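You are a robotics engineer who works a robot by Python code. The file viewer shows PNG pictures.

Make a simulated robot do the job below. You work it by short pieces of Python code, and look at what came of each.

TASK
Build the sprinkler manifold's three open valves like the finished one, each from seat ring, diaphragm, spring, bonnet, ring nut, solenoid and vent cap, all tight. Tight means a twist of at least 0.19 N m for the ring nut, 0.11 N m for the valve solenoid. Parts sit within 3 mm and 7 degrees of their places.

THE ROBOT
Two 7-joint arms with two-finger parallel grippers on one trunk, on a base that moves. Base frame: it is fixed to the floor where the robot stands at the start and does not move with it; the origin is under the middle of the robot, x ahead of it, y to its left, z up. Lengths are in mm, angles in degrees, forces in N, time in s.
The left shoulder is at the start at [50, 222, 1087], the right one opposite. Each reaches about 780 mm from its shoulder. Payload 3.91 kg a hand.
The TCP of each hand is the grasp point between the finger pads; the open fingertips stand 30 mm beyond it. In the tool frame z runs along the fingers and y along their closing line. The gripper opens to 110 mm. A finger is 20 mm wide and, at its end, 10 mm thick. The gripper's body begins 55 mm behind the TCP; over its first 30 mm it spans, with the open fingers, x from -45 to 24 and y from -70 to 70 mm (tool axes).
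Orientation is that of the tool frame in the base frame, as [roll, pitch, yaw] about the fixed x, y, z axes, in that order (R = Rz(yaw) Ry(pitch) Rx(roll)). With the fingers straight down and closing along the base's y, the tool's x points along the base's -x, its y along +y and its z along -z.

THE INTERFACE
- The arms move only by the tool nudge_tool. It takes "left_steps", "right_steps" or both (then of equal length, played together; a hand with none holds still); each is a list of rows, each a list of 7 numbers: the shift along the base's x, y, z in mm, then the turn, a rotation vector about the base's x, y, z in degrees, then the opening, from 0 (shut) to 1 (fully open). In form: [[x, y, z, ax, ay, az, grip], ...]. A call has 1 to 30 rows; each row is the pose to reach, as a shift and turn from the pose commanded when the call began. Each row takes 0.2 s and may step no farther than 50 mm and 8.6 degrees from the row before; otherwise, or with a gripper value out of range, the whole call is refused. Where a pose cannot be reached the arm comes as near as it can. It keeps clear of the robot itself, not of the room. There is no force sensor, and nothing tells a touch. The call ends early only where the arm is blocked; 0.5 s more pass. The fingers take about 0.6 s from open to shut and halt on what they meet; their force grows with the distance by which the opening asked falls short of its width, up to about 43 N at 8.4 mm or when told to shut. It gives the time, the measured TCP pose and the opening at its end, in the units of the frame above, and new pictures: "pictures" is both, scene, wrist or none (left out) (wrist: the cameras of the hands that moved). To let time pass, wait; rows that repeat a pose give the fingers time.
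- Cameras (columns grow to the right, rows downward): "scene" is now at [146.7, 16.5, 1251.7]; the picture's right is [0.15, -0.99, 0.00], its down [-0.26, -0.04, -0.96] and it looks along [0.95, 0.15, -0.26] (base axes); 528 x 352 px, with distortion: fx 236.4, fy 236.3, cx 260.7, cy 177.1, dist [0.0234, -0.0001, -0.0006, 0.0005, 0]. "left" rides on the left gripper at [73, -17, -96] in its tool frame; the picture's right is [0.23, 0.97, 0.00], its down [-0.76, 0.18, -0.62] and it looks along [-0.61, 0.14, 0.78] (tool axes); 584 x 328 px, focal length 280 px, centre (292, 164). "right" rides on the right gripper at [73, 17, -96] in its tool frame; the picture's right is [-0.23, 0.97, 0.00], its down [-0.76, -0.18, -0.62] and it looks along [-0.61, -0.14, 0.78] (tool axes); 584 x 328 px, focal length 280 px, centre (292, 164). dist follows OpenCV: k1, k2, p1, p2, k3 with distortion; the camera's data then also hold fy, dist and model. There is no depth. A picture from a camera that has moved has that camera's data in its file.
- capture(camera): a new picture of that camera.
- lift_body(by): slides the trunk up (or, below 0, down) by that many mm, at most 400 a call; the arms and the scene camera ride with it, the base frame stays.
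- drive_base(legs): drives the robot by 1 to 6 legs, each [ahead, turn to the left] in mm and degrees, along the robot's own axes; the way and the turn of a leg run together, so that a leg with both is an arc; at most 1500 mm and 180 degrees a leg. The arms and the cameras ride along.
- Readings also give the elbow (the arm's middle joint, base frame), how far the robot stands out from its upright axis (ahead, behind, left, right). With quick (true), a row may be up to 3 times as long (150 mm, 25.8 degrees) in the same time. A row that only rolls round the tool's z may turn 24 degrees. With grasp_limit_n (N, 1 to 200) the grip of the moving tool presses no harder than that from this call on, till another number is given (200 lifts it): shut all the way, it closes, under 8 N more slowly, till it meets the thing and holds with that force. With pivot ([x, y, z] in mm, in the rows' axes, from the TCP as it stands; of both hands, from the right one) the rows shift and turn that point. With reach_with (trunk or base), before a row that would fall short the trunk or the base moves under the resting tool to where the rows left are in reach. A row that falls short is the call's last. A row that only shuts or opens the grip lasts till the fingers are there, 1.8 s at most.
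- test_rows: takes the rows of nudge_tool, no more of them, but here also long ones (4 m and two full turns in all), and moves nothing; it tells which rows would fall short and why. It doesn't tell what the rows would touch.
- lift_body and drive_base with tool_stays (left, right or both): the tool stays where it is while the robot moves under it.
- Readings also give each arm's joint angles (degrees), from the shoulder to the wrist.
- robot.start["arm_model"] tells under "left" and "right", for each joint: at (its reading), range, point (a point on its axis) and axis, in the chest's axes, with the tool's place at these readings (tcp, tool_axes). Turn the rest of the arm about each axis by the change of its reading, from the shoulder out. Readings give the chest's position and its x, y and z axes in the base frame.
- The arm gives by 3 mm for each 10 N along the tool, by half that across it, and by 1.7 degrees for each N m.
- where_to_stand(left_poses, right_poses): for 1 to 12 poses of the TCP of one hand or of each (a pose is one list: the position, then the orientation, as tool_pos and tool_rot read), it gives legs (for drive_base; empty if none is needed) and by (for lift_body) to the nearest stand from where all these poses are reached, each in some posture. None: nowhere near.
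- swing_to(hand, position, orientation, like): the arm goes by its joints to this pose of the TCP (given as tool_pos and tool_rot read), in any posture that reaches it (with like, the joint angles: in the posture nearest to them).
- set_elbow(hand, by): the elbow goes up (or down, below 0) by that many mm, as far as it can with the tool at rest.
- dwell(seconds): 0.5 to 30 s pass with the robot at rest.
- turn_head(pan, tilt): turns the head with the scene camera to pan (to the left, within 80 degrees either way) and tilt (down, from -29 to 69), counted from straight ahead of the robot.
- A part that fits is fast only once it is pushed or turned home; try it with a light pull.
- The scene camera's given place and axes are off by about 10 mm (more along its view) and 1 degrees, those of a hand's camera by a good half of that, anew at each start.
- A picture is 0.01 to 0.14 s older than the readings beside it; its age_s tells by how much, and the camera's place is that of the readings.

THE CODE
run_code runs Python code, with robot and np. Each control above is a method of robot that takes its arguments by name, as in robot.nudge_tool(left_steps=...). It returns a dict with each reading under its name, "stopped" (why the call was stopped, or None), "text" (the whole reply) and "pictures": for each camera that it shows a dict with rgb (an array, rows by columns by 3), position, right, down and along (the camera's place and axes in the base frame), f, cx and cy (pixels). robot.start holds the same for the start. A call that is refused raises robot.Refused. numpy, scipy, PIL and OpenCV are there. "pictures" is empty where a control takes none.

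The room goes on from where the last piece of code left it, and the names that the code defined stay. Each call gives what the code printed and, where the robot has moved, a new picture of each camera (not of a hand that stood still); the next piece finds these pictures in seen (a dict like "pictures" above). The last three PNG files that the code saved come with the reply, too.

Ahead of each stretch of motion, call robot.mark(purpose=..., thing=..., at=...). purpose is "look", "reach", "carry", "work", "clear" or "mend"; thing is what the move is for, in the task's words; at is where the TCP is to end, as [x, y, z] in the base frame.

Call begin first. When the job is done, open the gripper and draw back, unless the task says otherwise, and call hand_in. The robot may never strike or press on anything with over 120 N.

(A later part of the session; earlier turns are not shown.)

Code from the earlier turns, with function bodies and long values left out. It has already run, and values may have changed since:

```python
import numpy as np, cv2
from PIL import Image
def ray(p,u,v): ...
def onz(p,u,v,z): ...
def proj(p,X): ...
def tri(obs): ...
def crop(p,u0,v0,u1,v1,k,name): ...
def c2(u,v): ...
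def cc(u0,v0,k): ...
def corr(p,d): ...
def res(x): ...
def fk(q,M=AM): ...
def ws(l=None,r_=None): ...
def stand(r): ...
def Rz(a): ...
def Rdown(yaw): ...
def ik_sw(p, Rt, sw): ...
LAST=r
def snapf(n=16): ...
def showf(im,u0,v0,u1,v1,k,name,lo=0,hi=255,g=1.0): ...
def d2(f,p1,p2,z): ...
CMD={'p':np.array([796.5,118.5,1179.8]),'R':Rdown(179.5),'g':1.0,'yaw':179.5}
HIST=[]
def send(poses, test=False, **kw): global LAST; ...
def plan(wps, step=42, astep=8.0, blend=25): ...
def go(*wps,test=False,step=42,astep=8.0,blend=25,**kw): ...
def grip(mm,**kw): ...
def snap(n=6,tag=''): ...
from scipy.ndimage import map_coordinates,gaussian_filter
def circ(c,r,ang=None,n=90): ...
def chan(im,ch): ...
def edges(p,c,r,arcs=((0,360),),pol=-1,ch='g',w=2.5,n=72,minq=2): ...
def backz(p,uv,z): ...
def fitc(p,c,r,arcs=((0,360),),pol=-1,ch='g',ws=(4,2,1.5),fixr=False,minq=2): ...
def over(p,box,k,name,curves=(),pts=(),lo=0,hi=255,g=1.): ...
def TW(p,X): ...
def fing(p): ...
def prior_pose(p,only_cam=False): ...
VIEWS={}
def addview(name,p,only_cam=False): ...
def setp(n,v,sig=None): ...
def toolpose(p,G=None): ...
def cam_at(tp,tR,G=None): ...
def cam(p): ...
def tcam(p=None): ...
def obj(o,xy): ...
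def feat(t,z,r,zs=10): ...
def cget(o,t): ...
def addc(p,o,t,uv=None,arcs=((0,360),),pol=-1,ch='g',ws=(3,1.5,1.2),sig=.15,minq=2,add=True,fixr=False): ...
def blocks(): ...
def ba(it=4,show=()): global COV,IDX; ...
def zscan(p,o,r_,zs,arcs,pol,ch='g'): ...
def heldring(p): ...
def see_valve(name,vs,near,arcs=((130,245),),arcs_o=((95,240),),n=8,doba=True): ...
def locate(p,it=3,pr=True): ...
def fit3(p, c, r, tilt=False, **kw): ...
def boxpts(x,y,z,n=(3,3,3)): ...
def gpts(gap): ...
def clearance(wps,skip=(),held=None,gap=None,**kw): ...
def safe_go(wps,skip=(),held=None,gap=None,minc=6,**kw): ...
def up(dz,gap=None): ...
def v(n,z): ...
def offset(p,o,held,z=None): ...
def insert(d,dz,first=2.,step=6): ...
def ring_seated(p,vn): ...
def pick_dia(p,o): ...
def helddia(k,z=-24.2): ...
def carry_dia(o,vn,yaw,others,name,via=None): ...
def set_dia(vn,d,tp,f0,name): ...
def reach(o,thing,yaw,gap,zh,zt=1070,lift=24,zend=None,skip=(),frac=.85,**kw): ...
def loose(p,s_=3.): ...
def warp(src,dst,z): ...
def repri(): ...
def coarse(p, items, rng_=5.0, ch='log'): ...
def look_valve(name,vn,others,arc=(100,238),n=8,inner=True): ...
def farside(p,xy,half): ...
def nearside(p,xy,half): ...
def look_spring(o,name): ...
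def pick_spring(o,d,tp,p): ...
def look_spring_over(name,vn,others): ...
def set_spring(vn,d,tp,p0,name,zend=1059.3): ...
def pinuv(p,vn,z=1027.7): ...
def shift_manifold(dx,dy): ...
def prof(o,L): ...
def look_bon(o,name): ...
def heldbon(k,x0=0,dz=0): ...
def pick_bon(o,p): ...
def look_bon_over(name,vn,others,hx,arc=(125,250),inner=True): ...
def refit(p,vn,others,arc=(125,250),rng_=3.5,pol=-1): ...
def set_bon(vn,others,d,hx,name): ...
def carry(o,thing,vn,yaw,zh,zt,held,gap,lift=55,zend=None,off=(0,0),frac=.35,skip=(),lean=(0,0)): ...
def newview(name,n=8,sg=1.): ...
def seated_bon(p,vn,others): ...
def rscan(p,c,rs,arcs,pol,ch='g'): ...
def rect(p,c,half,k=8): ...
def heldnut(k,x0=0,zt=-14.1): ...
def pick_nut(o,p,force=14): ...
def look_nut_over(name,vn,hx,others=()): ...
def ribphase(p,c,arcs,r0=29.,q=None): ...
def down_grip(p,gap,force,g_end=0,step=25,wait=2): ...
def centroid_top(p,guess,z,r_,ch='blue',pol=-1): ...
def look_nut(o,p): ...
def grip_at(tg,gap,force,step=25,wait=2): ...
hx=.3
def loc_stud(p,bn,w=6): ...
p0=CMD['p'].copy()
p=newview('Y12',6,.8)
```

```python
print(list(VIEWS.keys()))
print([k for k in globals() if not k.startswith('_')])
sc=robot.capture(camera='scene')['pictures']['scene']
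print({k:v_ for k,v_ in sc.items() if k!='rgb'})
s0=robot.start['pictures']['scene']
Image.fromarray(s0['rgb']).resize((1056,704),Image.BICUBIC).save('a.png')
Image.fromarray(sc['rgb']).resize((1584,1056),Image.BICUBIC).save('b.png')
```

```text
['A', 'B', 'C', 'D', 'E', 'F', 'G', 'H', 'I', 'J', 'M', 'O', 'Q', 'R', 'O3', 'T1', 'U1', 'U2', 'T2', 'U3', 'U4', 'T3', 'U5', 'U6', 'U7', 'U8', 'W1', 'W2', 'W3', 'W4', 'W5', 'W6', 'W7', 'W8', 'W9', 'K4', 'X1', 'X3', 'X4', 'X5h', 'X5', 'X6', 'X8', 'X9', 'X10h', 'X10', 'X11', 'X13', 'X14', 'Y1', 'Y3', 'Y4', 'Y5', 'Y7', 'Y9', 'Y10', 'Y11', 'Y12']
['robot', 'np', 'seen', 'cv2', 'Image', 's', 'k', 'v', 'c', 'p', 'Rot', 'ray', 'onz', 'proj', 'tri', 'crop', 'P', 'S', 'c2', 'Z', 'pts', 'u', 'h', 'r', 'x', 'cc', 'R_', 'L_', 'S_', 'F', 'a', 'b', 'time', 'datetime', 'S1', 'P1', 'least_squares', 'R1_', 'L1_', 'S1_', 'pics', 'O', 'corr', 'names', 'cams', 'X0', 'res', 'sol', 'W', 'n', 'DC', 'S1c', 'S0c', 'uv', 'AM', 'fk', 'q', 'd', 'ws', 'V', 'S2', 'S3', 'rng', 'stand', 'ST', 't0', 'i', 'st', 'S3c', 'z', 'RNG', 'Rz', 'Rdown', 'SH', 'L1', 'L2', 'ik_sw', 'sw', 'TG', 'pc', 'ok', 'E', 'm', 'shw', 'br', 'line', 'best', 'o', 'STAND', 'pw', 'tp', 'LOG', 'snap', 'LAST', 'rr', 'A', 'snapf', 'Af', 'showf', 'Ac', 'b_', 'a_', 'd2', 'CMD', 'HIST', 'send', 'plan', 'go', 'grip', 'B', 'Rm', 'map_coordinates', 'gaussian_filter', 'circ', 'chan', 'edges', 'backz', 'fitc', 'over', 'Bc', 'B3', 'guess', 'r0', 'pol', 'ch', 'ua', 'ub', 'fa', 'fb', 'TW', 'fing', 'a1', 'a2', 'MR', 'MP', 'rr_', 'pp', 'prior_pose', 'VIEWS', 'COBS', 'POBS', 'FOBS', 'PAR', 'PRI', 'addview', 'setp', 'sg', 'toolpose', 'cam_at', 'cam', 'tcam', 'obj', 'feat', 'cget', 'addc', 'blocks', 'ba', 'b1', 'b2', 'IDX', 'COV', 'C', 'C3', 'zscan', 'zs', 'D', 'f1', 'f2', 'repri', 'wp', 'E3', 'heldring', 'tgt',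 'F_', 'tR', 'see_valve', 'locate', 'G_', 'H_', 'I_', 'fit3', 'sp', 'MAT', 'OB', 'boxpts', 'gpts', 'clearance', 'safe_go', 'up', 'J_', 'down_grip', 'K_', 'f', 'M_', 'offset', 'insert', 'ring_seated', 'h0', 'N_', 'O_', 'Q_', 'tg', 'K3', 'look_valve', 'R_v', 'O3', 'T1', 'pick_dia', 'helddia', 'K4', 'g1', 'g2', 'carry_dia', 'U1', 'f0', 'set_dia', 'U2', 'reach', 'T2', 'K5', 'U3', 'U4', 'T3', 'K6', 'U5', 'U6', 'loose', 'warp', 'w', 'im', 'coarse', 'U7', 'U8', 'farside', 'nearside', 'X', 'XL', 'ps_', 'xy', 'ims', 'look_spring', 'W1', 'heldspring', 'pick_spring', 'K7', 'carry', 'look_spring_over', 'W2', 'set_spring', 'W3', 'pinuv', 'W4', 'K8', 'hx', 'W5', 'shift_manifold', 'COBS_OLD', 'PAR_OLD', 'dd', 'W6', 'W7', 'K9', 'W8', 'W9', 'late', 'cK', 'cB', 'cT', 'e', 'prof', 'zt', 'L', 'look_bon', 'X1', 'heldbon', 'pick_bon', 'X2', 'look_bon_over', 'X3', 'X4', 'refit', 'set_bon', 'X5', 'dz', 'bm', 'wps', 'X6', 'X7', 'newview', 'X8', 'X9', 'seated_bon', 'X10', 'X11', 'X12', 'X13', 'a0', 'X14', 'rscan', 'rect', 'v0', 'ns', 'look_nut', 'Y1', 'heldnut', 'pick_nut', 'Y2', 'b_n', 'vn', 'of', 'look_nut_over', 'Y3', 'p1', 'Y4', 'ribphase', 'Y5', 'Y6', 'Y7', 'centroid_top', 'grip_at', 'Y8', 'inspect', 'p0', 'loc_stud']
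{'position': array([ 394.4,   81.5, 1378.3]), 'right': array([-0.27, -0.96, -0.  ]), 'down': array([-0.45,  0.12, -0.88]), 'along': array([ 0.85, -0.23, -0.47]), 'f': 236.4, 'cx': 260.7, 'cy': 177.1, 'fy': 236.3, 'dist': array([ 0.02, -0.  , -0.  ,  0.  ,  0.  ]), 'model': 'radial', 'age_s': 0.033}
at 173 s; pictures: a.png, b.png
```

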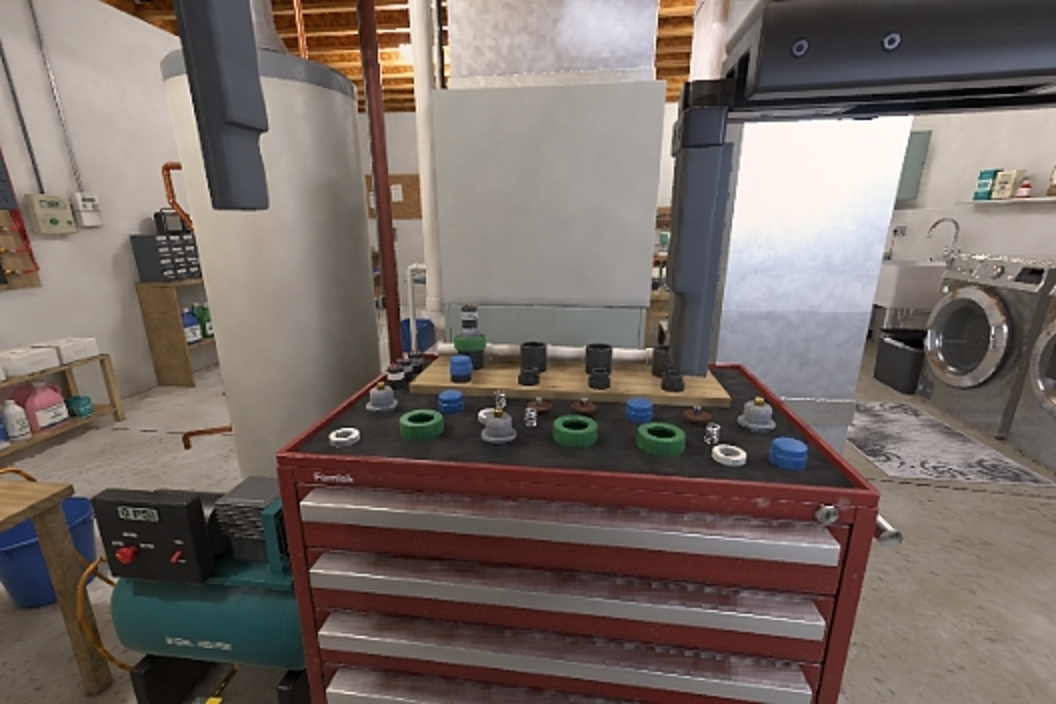

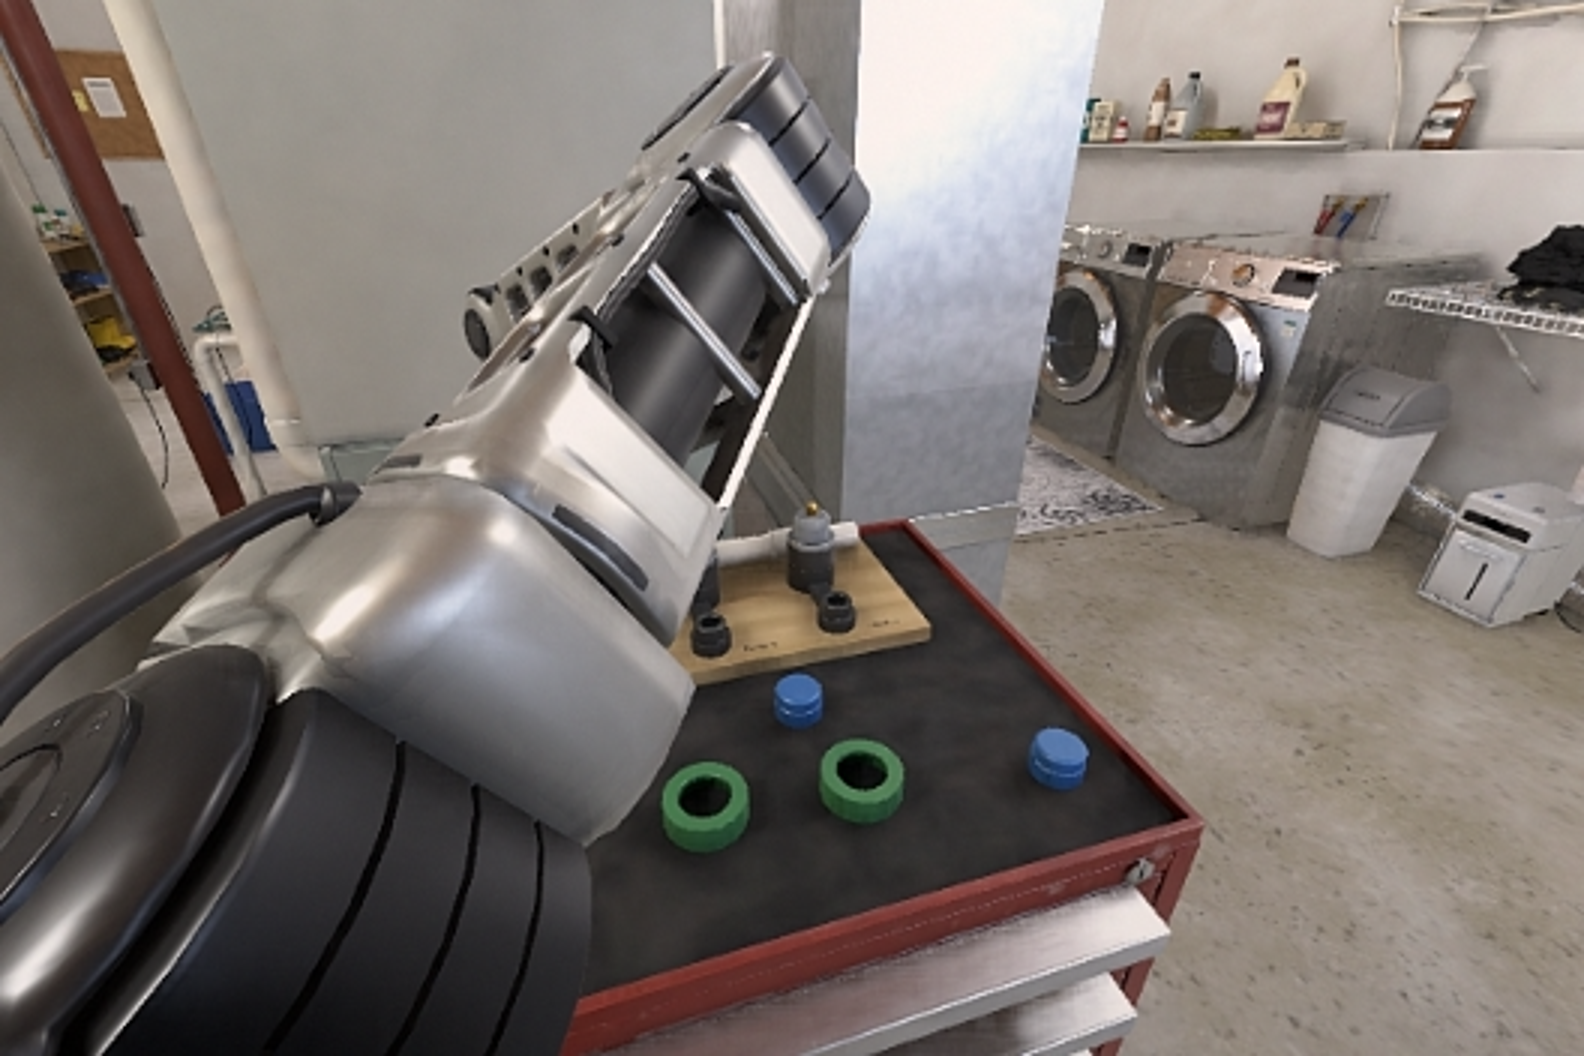

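```python
def tri2(c1,u1,c2,u2):
    A_=np.zeros((3,3));b_=np.zeros(3)
    for c,u in((c1,u1),(c2,u2)):
        d=c['along']+c['right']*(u[0]-c['cx'])/c['f']+c['down']*(u[1]-c['cy'])/c['f'];d/=np.linalg.norm(d)
        M=np.eye(3)-np.outer(d,d);A_+=M;b_+=M@c['position']
    return np.linalg.solve(A_,b_)
print('duct',tri2(s0,(857/2,403/2),sc,(1018/3,503/3)))
print('furnace',tri2(s0,(445/2,303/2),sc,(325/3,447/3)))
print('chest corner',tri2(s0,(742/2,364/2),sc,(912/3,519/3)))
```

```text
duct [1464.86 -690.52  787.12]
furnace [1371.77  417.03 1048.71]
chest corner [1091.36 -274.49  989.05]
at 173 s; pictures: none, as the robot has not moved
```

```python
TURN=[]
def turn(deg,step=20,dz=0,**kw):
    # clockwise (seen from above) for deg>0
    n=int(np.ceil(abs(deg)/step));y0=CMD['yaw'];p0=CMD['p'].copy()
    ps=[(p0+[0,0,dz*(i+1)/n],Rdown(y0-deg*(i+1)/n),CMD['g']) for i in range(n)]
    try: r=send(ps,**kw)
    finally: CMD['yaw']=y0-deg
    TURN.append((CMD['yaw'],LAST['left_tool_pos'],HIST[-1][3][2],LAST['left_finger_gap']))
    return r
def nutphase(p,zt=-16,x0=.3):
    q=tcam(p);b=fitc(q,[x0,.2,zt],28.8,arcs=((-25,55),),ws=(3,1.5),ch='green',fixr=True)
    ph=ribphase(p,np.array([b['c'][0],b['c'][1],zt-20.]),((115,215),),q=q)
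    print('nut in hand',b['c'],'ribs',ph);return ph
nutphase(VIEWS['Y9']);nutphase(VIEWS['Y10']);nutphase(VIEWS['Y12'])
robot.mark(purpose='work',thing='ring nut',at=[985.9,136.4,1051.])
r=turn(140,pictures='wrist')
p=newview('Y13',6,.8);nutphase(p);loc_stud(p,'b1')
over(cam(p),(200,20,420,220),5,'a.png',[circ(*cget('b1','studv')),circ(v('b1',1053.2),16.2)],g=.7)
```

```text
nut in hand [  1.17   0.28 -16.  ] ribs (22.2, 0.19, 29.62)
nut in hand [  1.06   0.45 -16.  ] ribs (0.4, 0.17, 29.29)
nut in hand [  0.61   0.25 -16.  ] ribs (22.0, 0.21, 29.1)
t 174.7 cmd [ 985.99  135.33 1051.5 ] err [-0.29 -0.13  5.9 ] [ 0.21 -0.4   0.3 ] gap 57.9 q [145, 42, 111, 80, 25, 53, 41] chest z 1237.1 stopped None
nut in hand [  0.97   0.6  -16.  ] ribs (0.4, 0.29, 29.26)
Y13 b1 studv [ 985.58  133.11 1062.6 ] r 5.73 rms 0.15 n 35 d [-0.57 -3.76]
 located [ 985.91  137.31 1056.17] minus cmd [-0.08  1.98  4.67] rot [ 0.25 -0.39  0.26] view corr [ 0.21  2.68 -1.22]
at 175 s; pictures: scene, left, a.png
```

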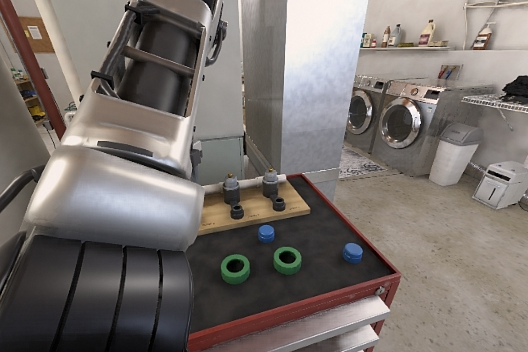

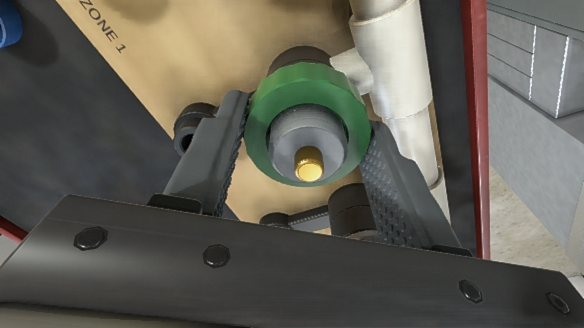

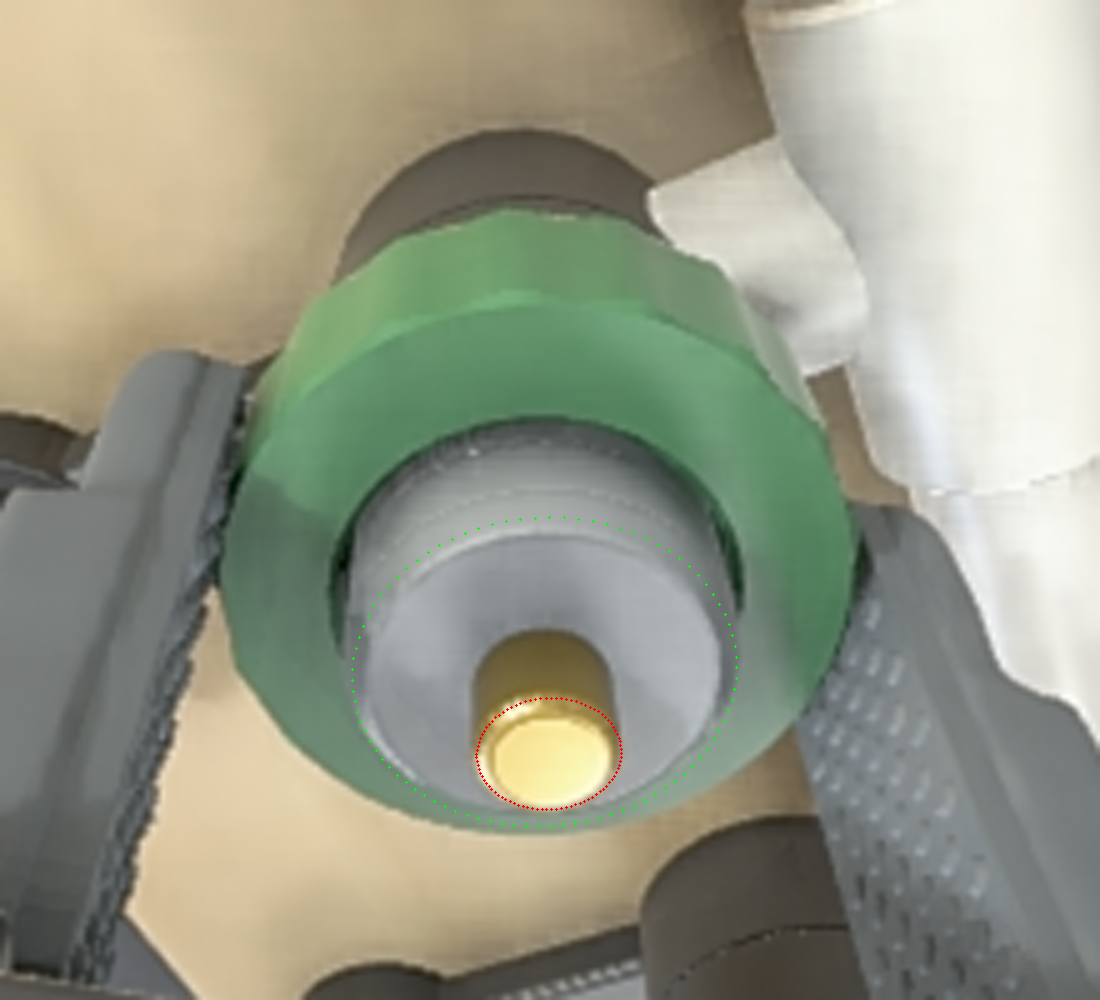

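```python
r=turn(110,pictures='wrist')
p=newview('Y14',6,.8);nutphase(p);loc_stud(p,'b1')
def stud_in_tool(p,z0):
    q=tcam(p);f=fitc(q,[0.5,.2,z0],5.73,arcs=((-90,90),),ch='red',ws=(6,3,1.5),fixr=True);return f['c'],f['uv']
for k in ('Y11','Y12','Y13','Y14'): print(k,stud_in_tool(VIEWS[k],4.5),VIEWS[k]['tcp'])
over(cam(p),(200,20,420,220),5,'a.png',[circ(*cget('b1','studv')),circ(v('b1',1053.2),16.2)],g=.7)
```

```text
t 176.3 cmd [ 985.99  135.33 1051.5 ] err [-0.59  0.77  4.3 ] [ 0.14 -0.03 -0.  ] gap 57.9 q [153, 44, 114, 80, 12, 51, -61] chest z 1236.2 stopped None
nut in hand [  1.38   0.32 -16.  ] ribs (21.6, 0.2, 29.61)
Y14 b1 studv [ 984.69  136.5  1062.6 ] r 5.73 rms 0.08 n 36 d [-1.46 -0.37]
 located [ 986.31  136.56 1055.75] minus cmd [0.31 1.23 4.25] rot [ 0.13 -0.09 -0.02] view corr [ 1.36  0.45 -0.13]
Y11 (array([ 0.92, -0.11,  4.5 ]), array([307.24, 168.7 ])) [ 986.3  136.1 1058.2]
Y12 (array([ 0.99, -0.12,  4.5 ]), array([307.16, 168.81])) [ 986.3  136.1 1058.1]
Y13 (array([1.92, 1.04, 4.5 ]), array([309.3 , 171.05])) [ 985.7  135.2 1057.4]
Y14 (array([2.43, 0.59, 4.5 ]), array([307.9 , 171.78])) [ 985.4  136.1 1055.8]
at 176 s; pictures: scene, left, a.png
```

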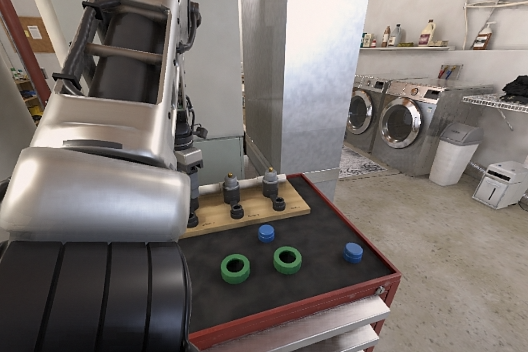

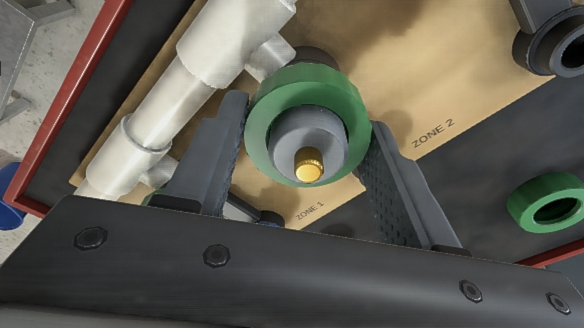

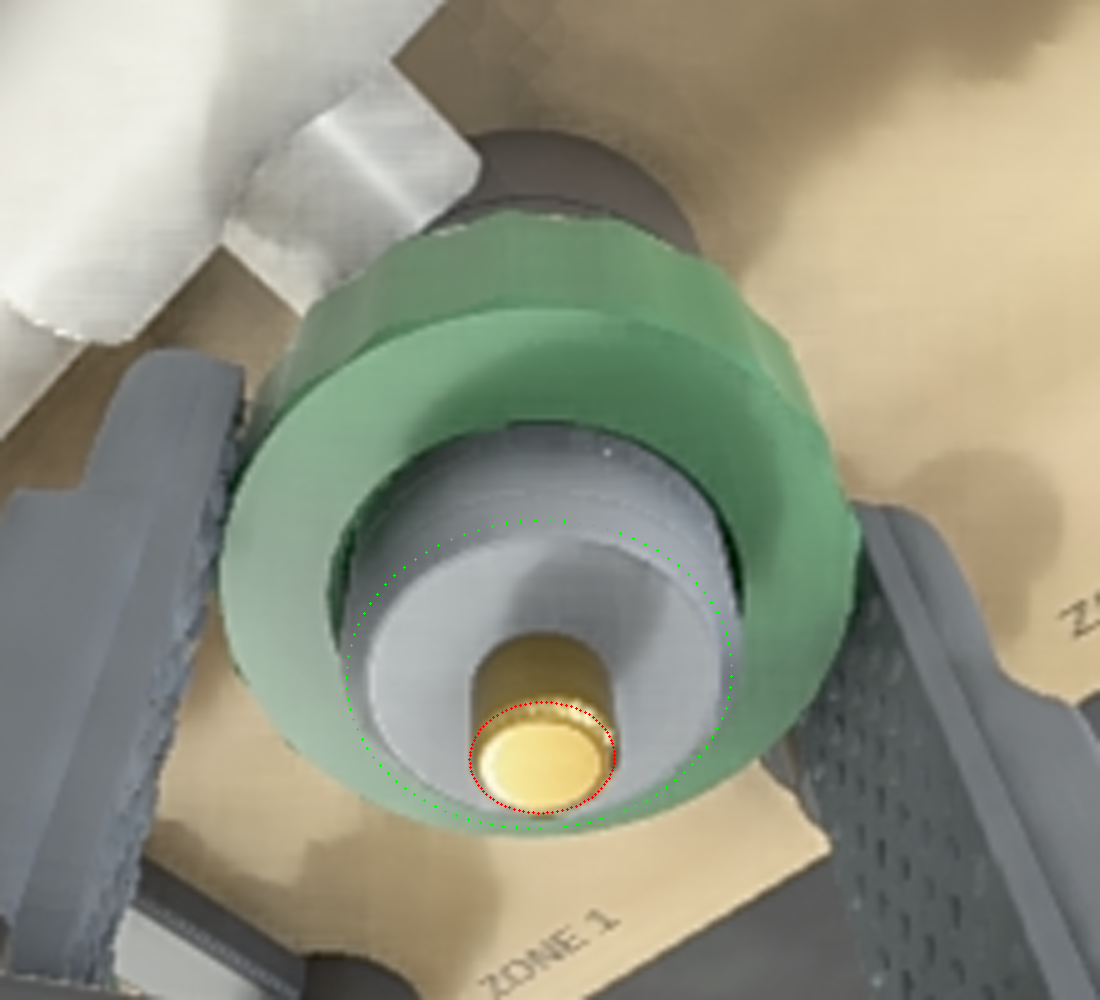

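```python
print(LAST["left joints allow a turn about the tool's z of"])
r=turn(100,dz=-.5,pictures='wrist')
print(LAST["left joints allow a turn about the tool's z of"])
p=newview('Y15',6,.8);nutphase(p);loc_stud(p,'b1');print(stud_in_tool(p,4.5))
over(cam(p),(200,20,420,220),5,'a.png',[circ(*cget('b1','studv')),circ(v('b1',1053.2),16.2)],g=.7)
```

```text
[120.0, -260.0]
t 177.6 cmd [ 985.99  135.33 1051.  ] err [0.01 0.27 6.1 ] [ 0.08 -0.18  0.2 ] gap 57.9 q [160, 47, 115, 80, 2, 50, -154] chest z 1236.6 stopped None
[20.0, -360.0]
nut in hand [  1.27   0.83 -16.  ] ribs (0.8, 0.24, 29.46)
Y15 b1 studv [ 987.45  136.45 1062.6 ] r 5.73 rms 0.11 n 36 d [ 1.3  -0.42]
 located [ 985.18  136.51 1055.66] minus cmd [-0.82  1.18  4.66] rot [ 0.04 -0.16  0.14] view corr [-0.77  0.88 -0.75]
(array([3.23, 0.44, 4.5 ]), array([307.05, 173.16]))
at 178 s; pictures: scene, left, a.png
```

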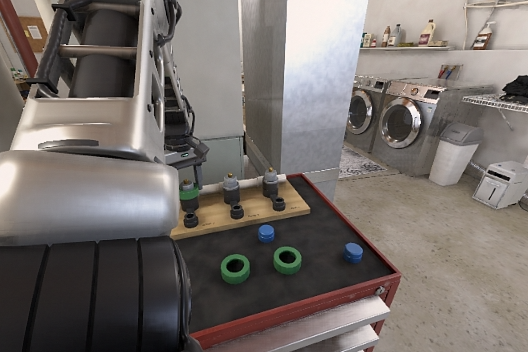

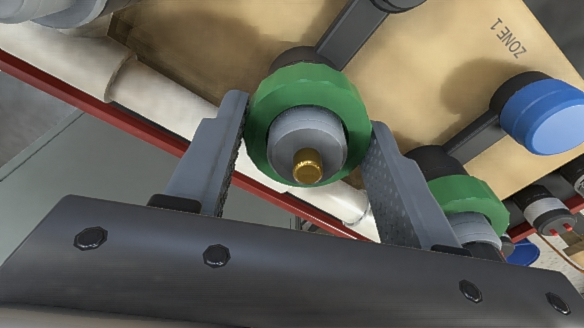

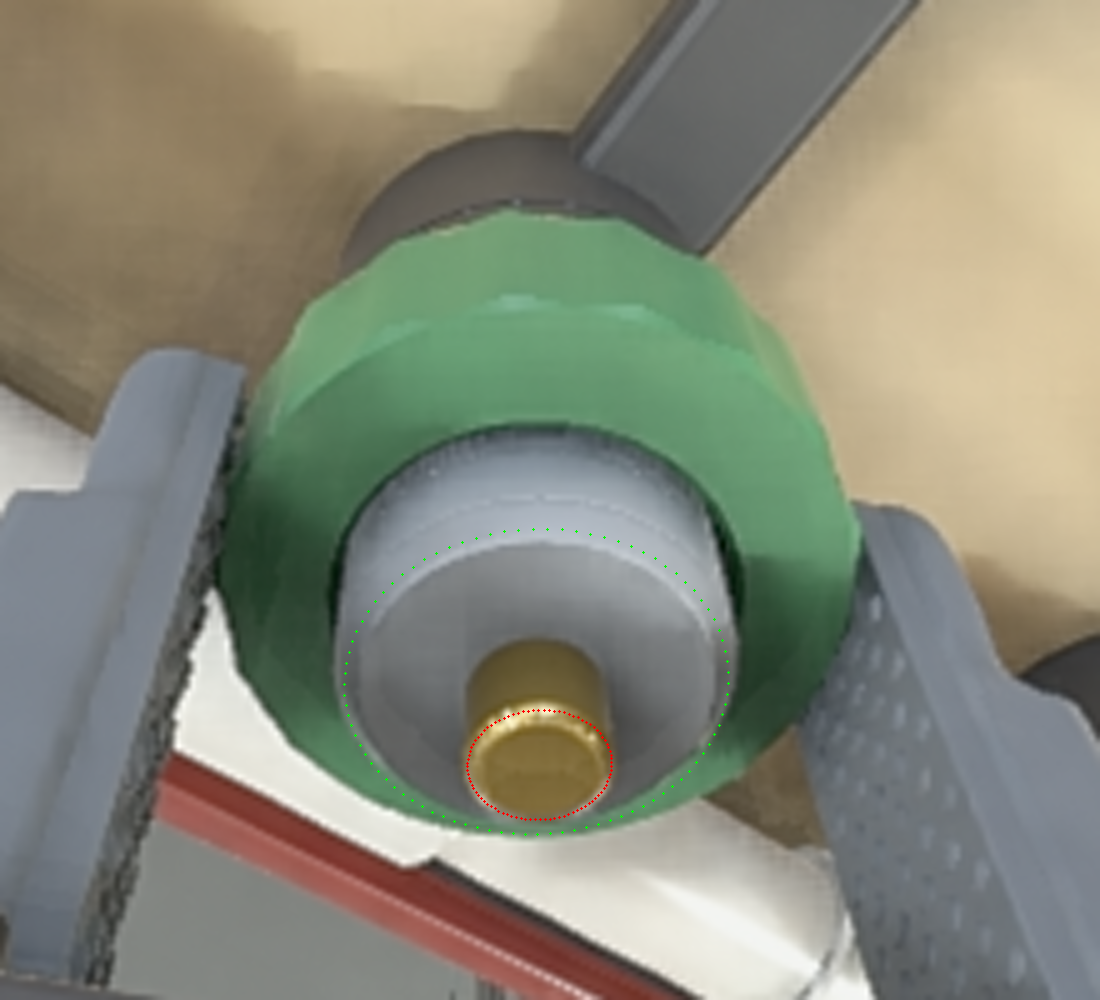

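```python
def rewind(deg,gap,force,dp=(0,0,0),wait=2):
    p0=CMD['p'].copy();y0=CMD['yaw']
    send([(p0+dp,CMD['R'],gap/110)],grasp_limit_n=200)
    assert LAST['left_finger_gap']>gap-4,'not open'
    turn(-deg,step=23.9)
    return send([(CMD['p'],CMD['R'],0)]*(1+wait),grasp_limit_n=force,pictures='wrist')
robot.mark(purpose='work',thing='ring nut',at=[985.9,136.4,1050.])
r=rewind(337.5,72,10,dp=(0,.4,0))
print(LAST["left joints allow a turn about the tool's z of"])
p=newview('Y16',6,.8);nutphase(p,-13);loc_stud(p,'b1');print(stud_in_tool(p,4.5))
over(cam(p),(200,20,420,220),5,'a.png',[circ(*cget('b1','studv')),circ(v('b1',1053.2),16.2)],g=.7)
```

```text
t 178.2 cmd [ 985.99  135.73 1051.  ] err [ 0.11 -1.63 -0.1 ] [ 0.08 -0.18  0.1 ] gap 71.8 q [160, 47, 115, 80, 2, 50, -155] chest z 1237.6 stopped None
t 181.6 cmd [ 985.99  135.73 1051.  ] err [ 1.81 -0.93  0.5 ] [ 0.1 -0.1  0. ] gap 71.8 q [105, 34, 96, 80, 75, 78, 145] chest z 1236.6 stopped None
t 183.4 cmd [ 985.99  135.73 1051.  ] err [ 0.51 -0.43 -0.9 ] [ 0.1 -0.1  0.1] gap 58.6 q [105, 34, 96, 80, 75, 78, 145] chest z 1236.6 stopped None
[360.0, -20.0]
nut in hand [  0.97   0.69 -13.  ] ribs (3.5, 0.18, 29.88)
Y16 b1 studv [ 985.63  134.65 1062.6 ] r 5.73 rms 0.08 n 36 d [-0.52 -2.22]
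 located [ 986.65  137.04 1051.25] minus cmd [0.66 1.31 0.25] rot [ 0.14 -0.09  0.08] view corr [0.23 2.1  0.31]
(array([0.81, 0.14, 4.5 ]), array([307.9 , 168.59]))
at 183 s; pictures: scene, left, a.png
```

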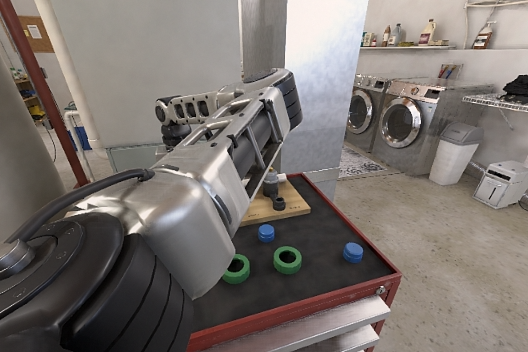

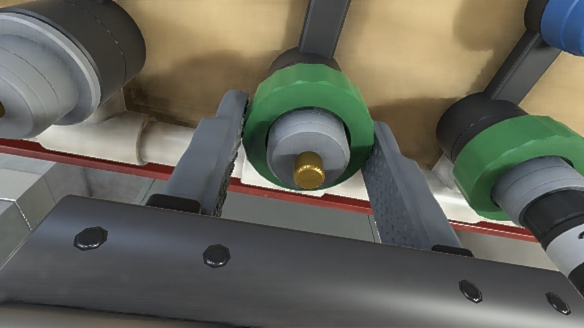

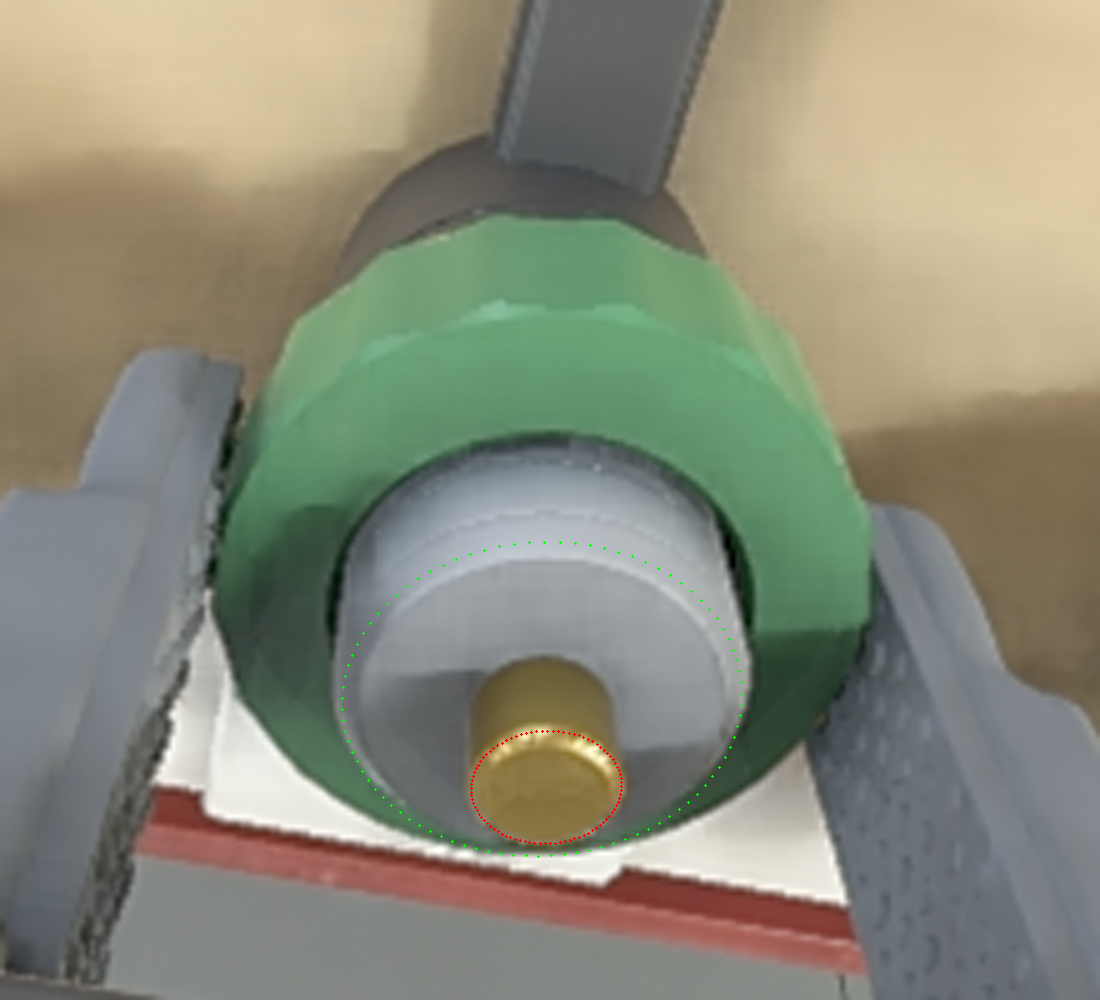

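```python
def chk(name,bn,zt):
    p=newview(name,6,.8);ph=nutphase(p,zt);loc_stud(p,bn)
    over(cam(p),(200,20,420,220),5,'a.png',[circ(*cget(bn,'studv'))],g=.7)
    print(LAST["left joints allow a turn about the tool's z of"]);return p
r=turn(180,step=22.5,dz=-1.5,pictures='wrist')
p=chk('Y17','b1',-13)
```

```text
t 185.5 cmd [ 985.99  135.73 1049.5 ] err [-0.59 -0.03  1.6 ] [ 0.3   0.21 -0.5 ] gap 58.6 q [126, 38, 105, 80, 50, 62, -27] chest z 1237.2 stopped None
nut in hand [  1.86   0.86 -13.  ] ribs (8.1, 0.11, 30.18)
Y17 b1 studv [ 984.99  134.32 1062.6 ] r 5.73 rms 0.17 n 36 d [-1.16 -2.55]
 located [ 985.01  136.91 1049.74] minus cmd [-0.98  1.17  0.24] rot [ 0.24  0.1  -0.56] view corr [ 0.06  2.19 -1.17]
[180.0, -210.0]
at 185 s; pictures: scene, left, a.png
```

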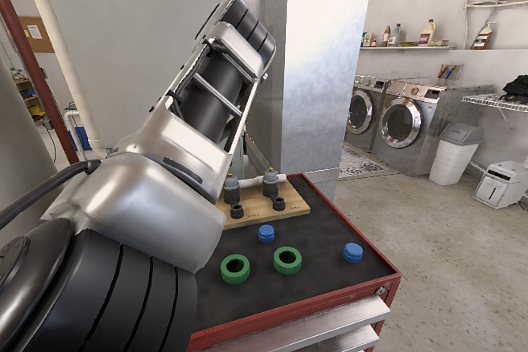

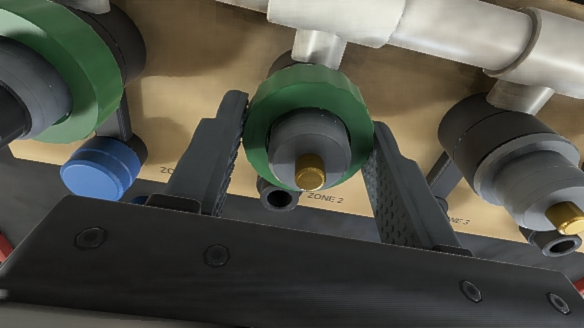

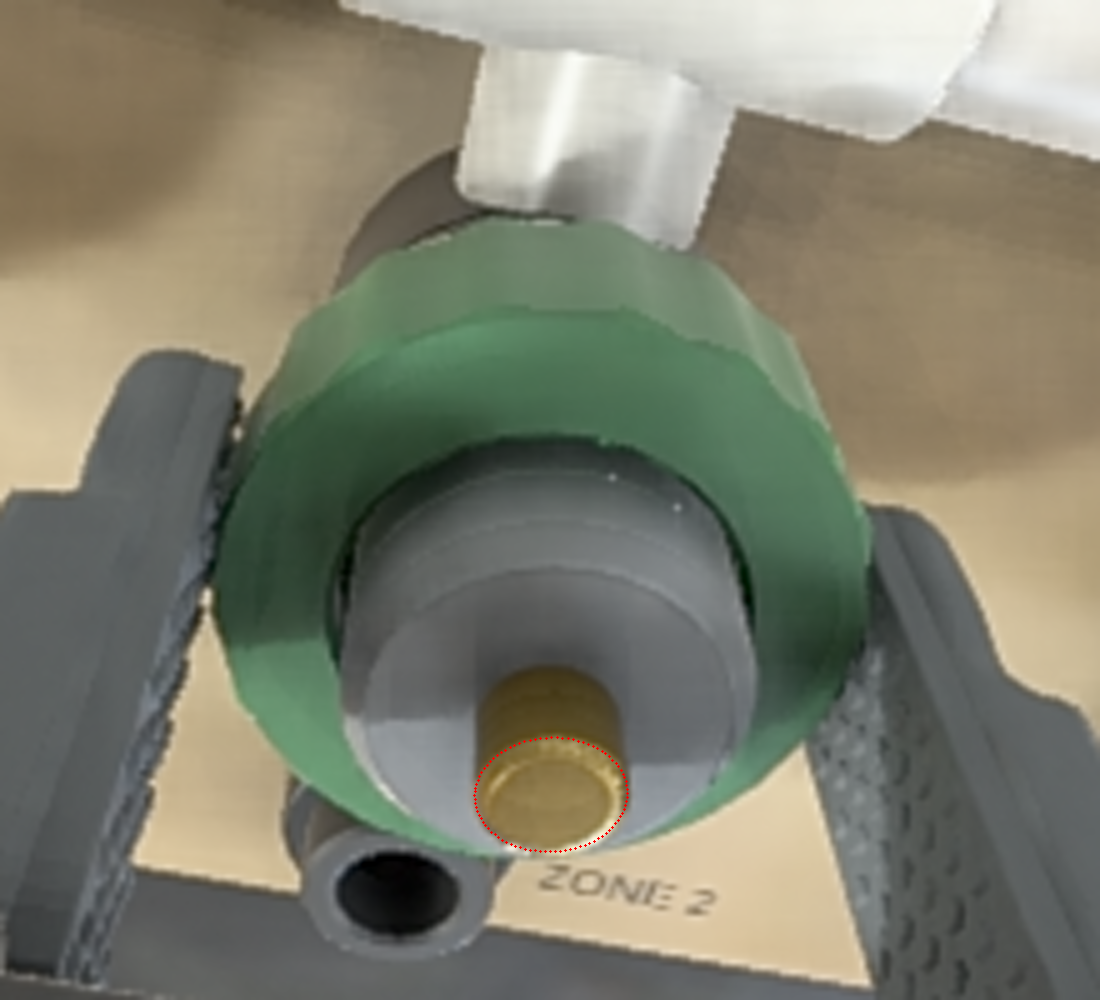

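```python
def unwrap(p,c,r,z0,z1,a0=110,a1=230,k=5):
    q=tcam(p);aa=np.radians(np.arange(a0,a1,.5/k*1.2));zz=np.arange(z0,z1,-1/(k*2.))
    A_,Z_=np.meshgrid(aa,zz);X=np.c_[c[0]+r*np.cos(A_.ravel()),c[1]+r*np.sin(A_.ravel()),Z_.ravel()]
    m=proj(q,X).astype(np.float32)
    return cv2.remap(p['f32'].astype(np.float32),m[:,0].reshape(A_.shape),m[:,1].reshape(A_.shape),cv2.INTER_CUBIC)
ims=[unwrap(VIEWS[k],(.5,.3),28.7,zt+5,zt-28) for k,zt in (('Y12',-16),('Y15',-15.5),('Y16',-12.5),('Y17',-12.5))]
im=np.vstack(ims);Image.fromarray((np.clip(im/255,0,1)**.7*255).astype(np.uint8)).save('a.png');print(im.shape)
```

```text
(1320, 1000, 3)
at 185 s; pictures: a.png
```

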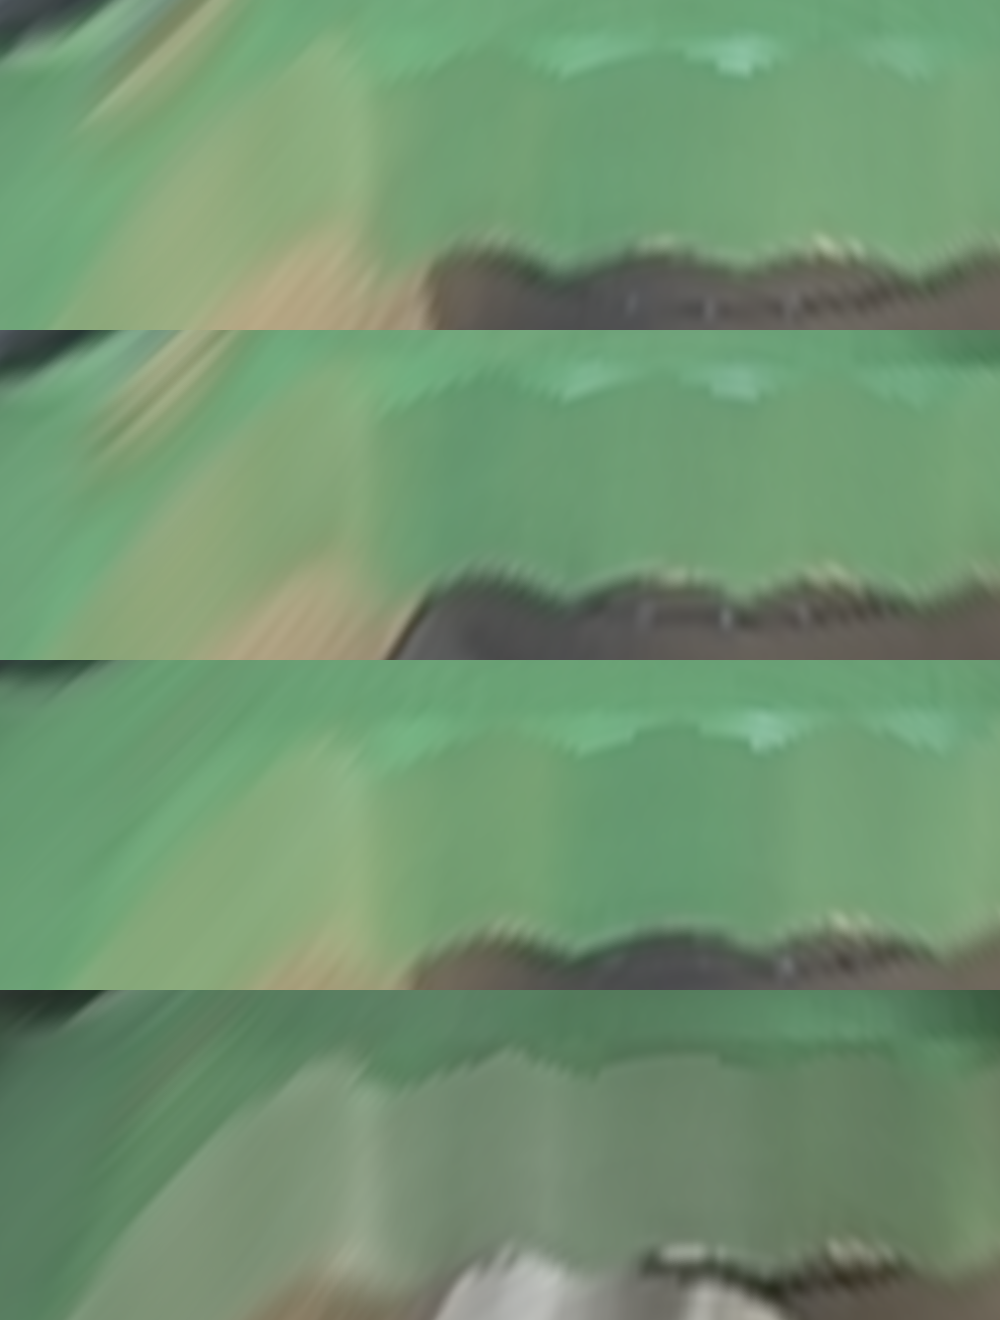

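```python
def nutphase(p,zt=-13,x0=.5):
    im=unwrap(p,(x0,.3),28.7,zt-14,zt-29,160,240);g=chan(im,'green');g=gaussian_filter(g,(3,2))
    top=g[:15].mean(0);bot=g[-15:].mean(0);h=np.clip((g-bot)/np.maximum(top-bot,8),0,1).sum(0)/10
    th=np.radians(np.arange(160,240,.12))[:len(h)];u=th-th.mean()
    M=np.c_[np.ones_like(th),u,u*u,np.cos(18*th),np.sin(18*th)];co=np.linalg.lstsq(M,h,rcond=None)[0]
    ph=np.degrees(np.arctan2(co[4],co[3]))/18%20;print(p['name'],'rib phase %.1f amp %.2f bottom %.1f'%(ph,np.hypot(co[3],co[4]),zt-14-co[0]));return ph
for k,zt in (('Y9',-16),('Y12',-16),('Y13',-16),('Y14',-16),('Y15',-15.5),('Y16',-12.5),('Y17',-12.5)): nutphase(VIEWS[k],zt)
def strip(keys,zt,name='b.png'):
    im=np.vstack([unwrap(VIEWS[k],(.5,.3),28.7,zt+5,zt-28,145,255,k=4) for k in keys]);Image.fromarray((np.clip(im/255,0,1)**.7*255).astype(np.uint8)).save(name)
r=turn(90,step=22.5,dz=-.8,pictures='wrist')
p=chk('Y18','b1',-12.5);strip(['Y16','Y17','Y18'],-12.5)
```

```text
Y9 rib phase 19.3 amp 1.03 bottom -37.0
Y12 rib phase 18.9 amp 1.03 bottom -36.8
Y13 rib phase 19.1 amp 1.05 bottom -36.6
Y14 rib phase 19.1 amp 0.99 bottom -36.0
Y15 rib phase 18.9 amp 1.02 bottom -36.1
Y16 rib phase 0.8 amp 0.91 bottom -35.1
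Y17 rib phase 1.2 amp 0.86 bottom -34.2
t 186.7 cmd [ 985.99  135.73 1048.7 ] err [0.61 0.67 1.6 ] [ 0.1  0.  -0.3] gap 58.6 q [143, 42, 111, 80, 28, 53, -104] chest z 1237.3 stopped None
Y18 rib phase 2.1 amp 0.91 bottom -33.5
Y18 b1 studv [ 985.48  136.17 1062.6 ] r 5.73 rms 0.23 n 31 d [-0.67 -0.7 ]
 located [ 986.79  135.62 1050.8 ] minus cmd [ 0.8  -0.11  2.1 ] rot [ 0.04  0.01 -0.31] view corr [ 1.   -0.25  0.84]
[90.0, -290.0]
at 187 s; pictures: scene, left, a.png, b.png
```

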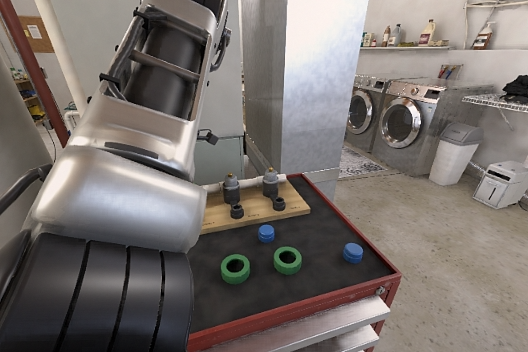

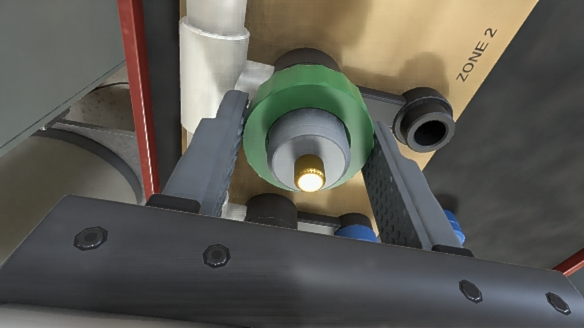

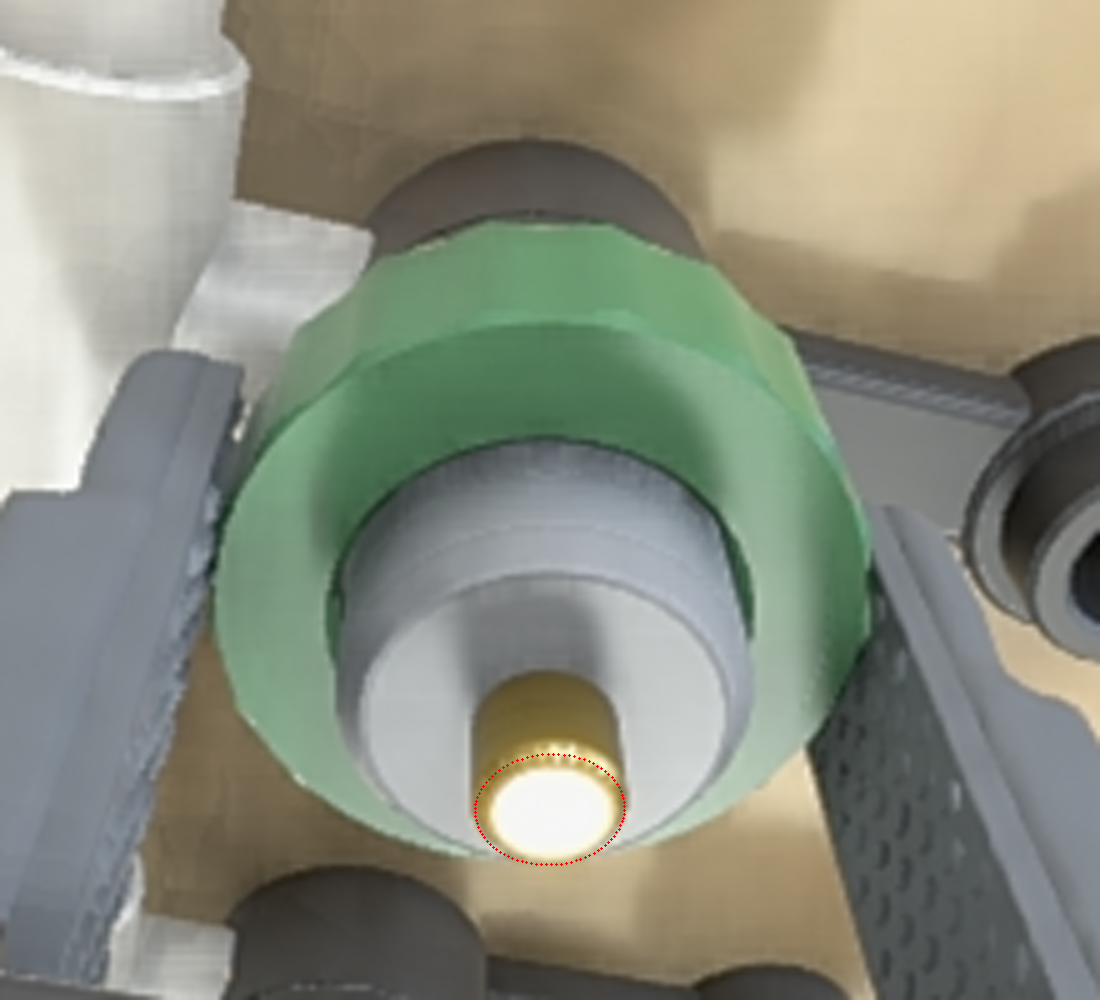

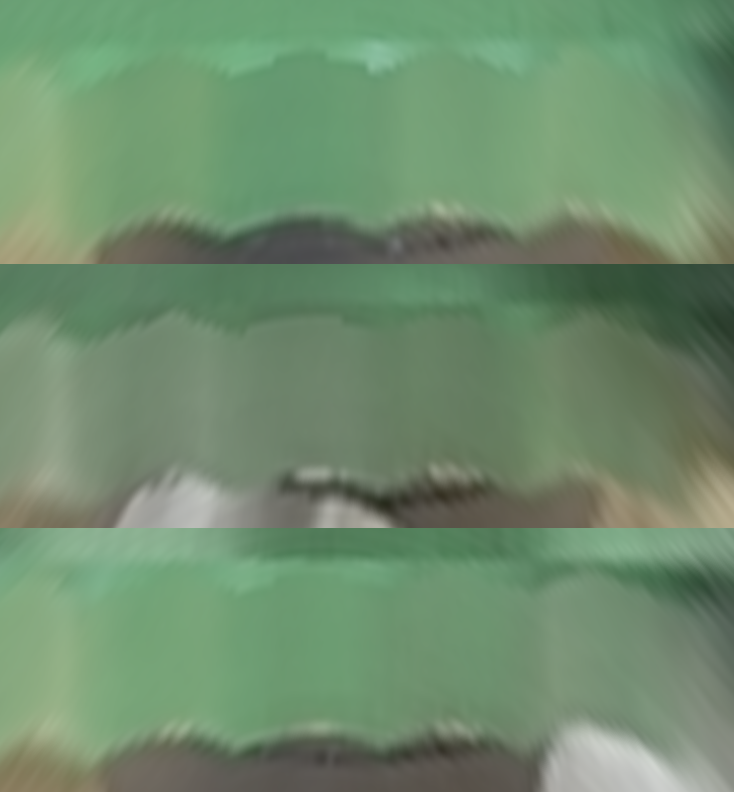

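```python
r=turn(72,step=18,dz=-.3,pictures='wrist')
p=chk('Y19','b1',-12.5);strip(['Y16','Y18','Y19'],-12.5)
```

```text
t 187.9 cmd [ 985.99  135.73 1048.4 ] err [ 1.81 -0.53  1.  ] [ 0.1  -0.28 -0.5 ] gap 58.7 q [158, 47, 115, 80, 4, 49, -161] chest z 1237.5 stopped None
Y19 rib phase 2.2 amp 1.08 bottom -33.3
Y19 b1 studv [ 987.78  135.23 1062.6 ] r 5.73 rms 0.12 n 36 d [ 1.63 -1.64]
 located [ 986.45  137.36 1048.79] minus cmd [0.45 1.63 0.39] rot [ 0.08 -0.31 -0.55] view corr [-1.12  2.01 -0.61]
[20.0, -360.0]
at 188 s; pictures: scene, left, a.png, b.png
```

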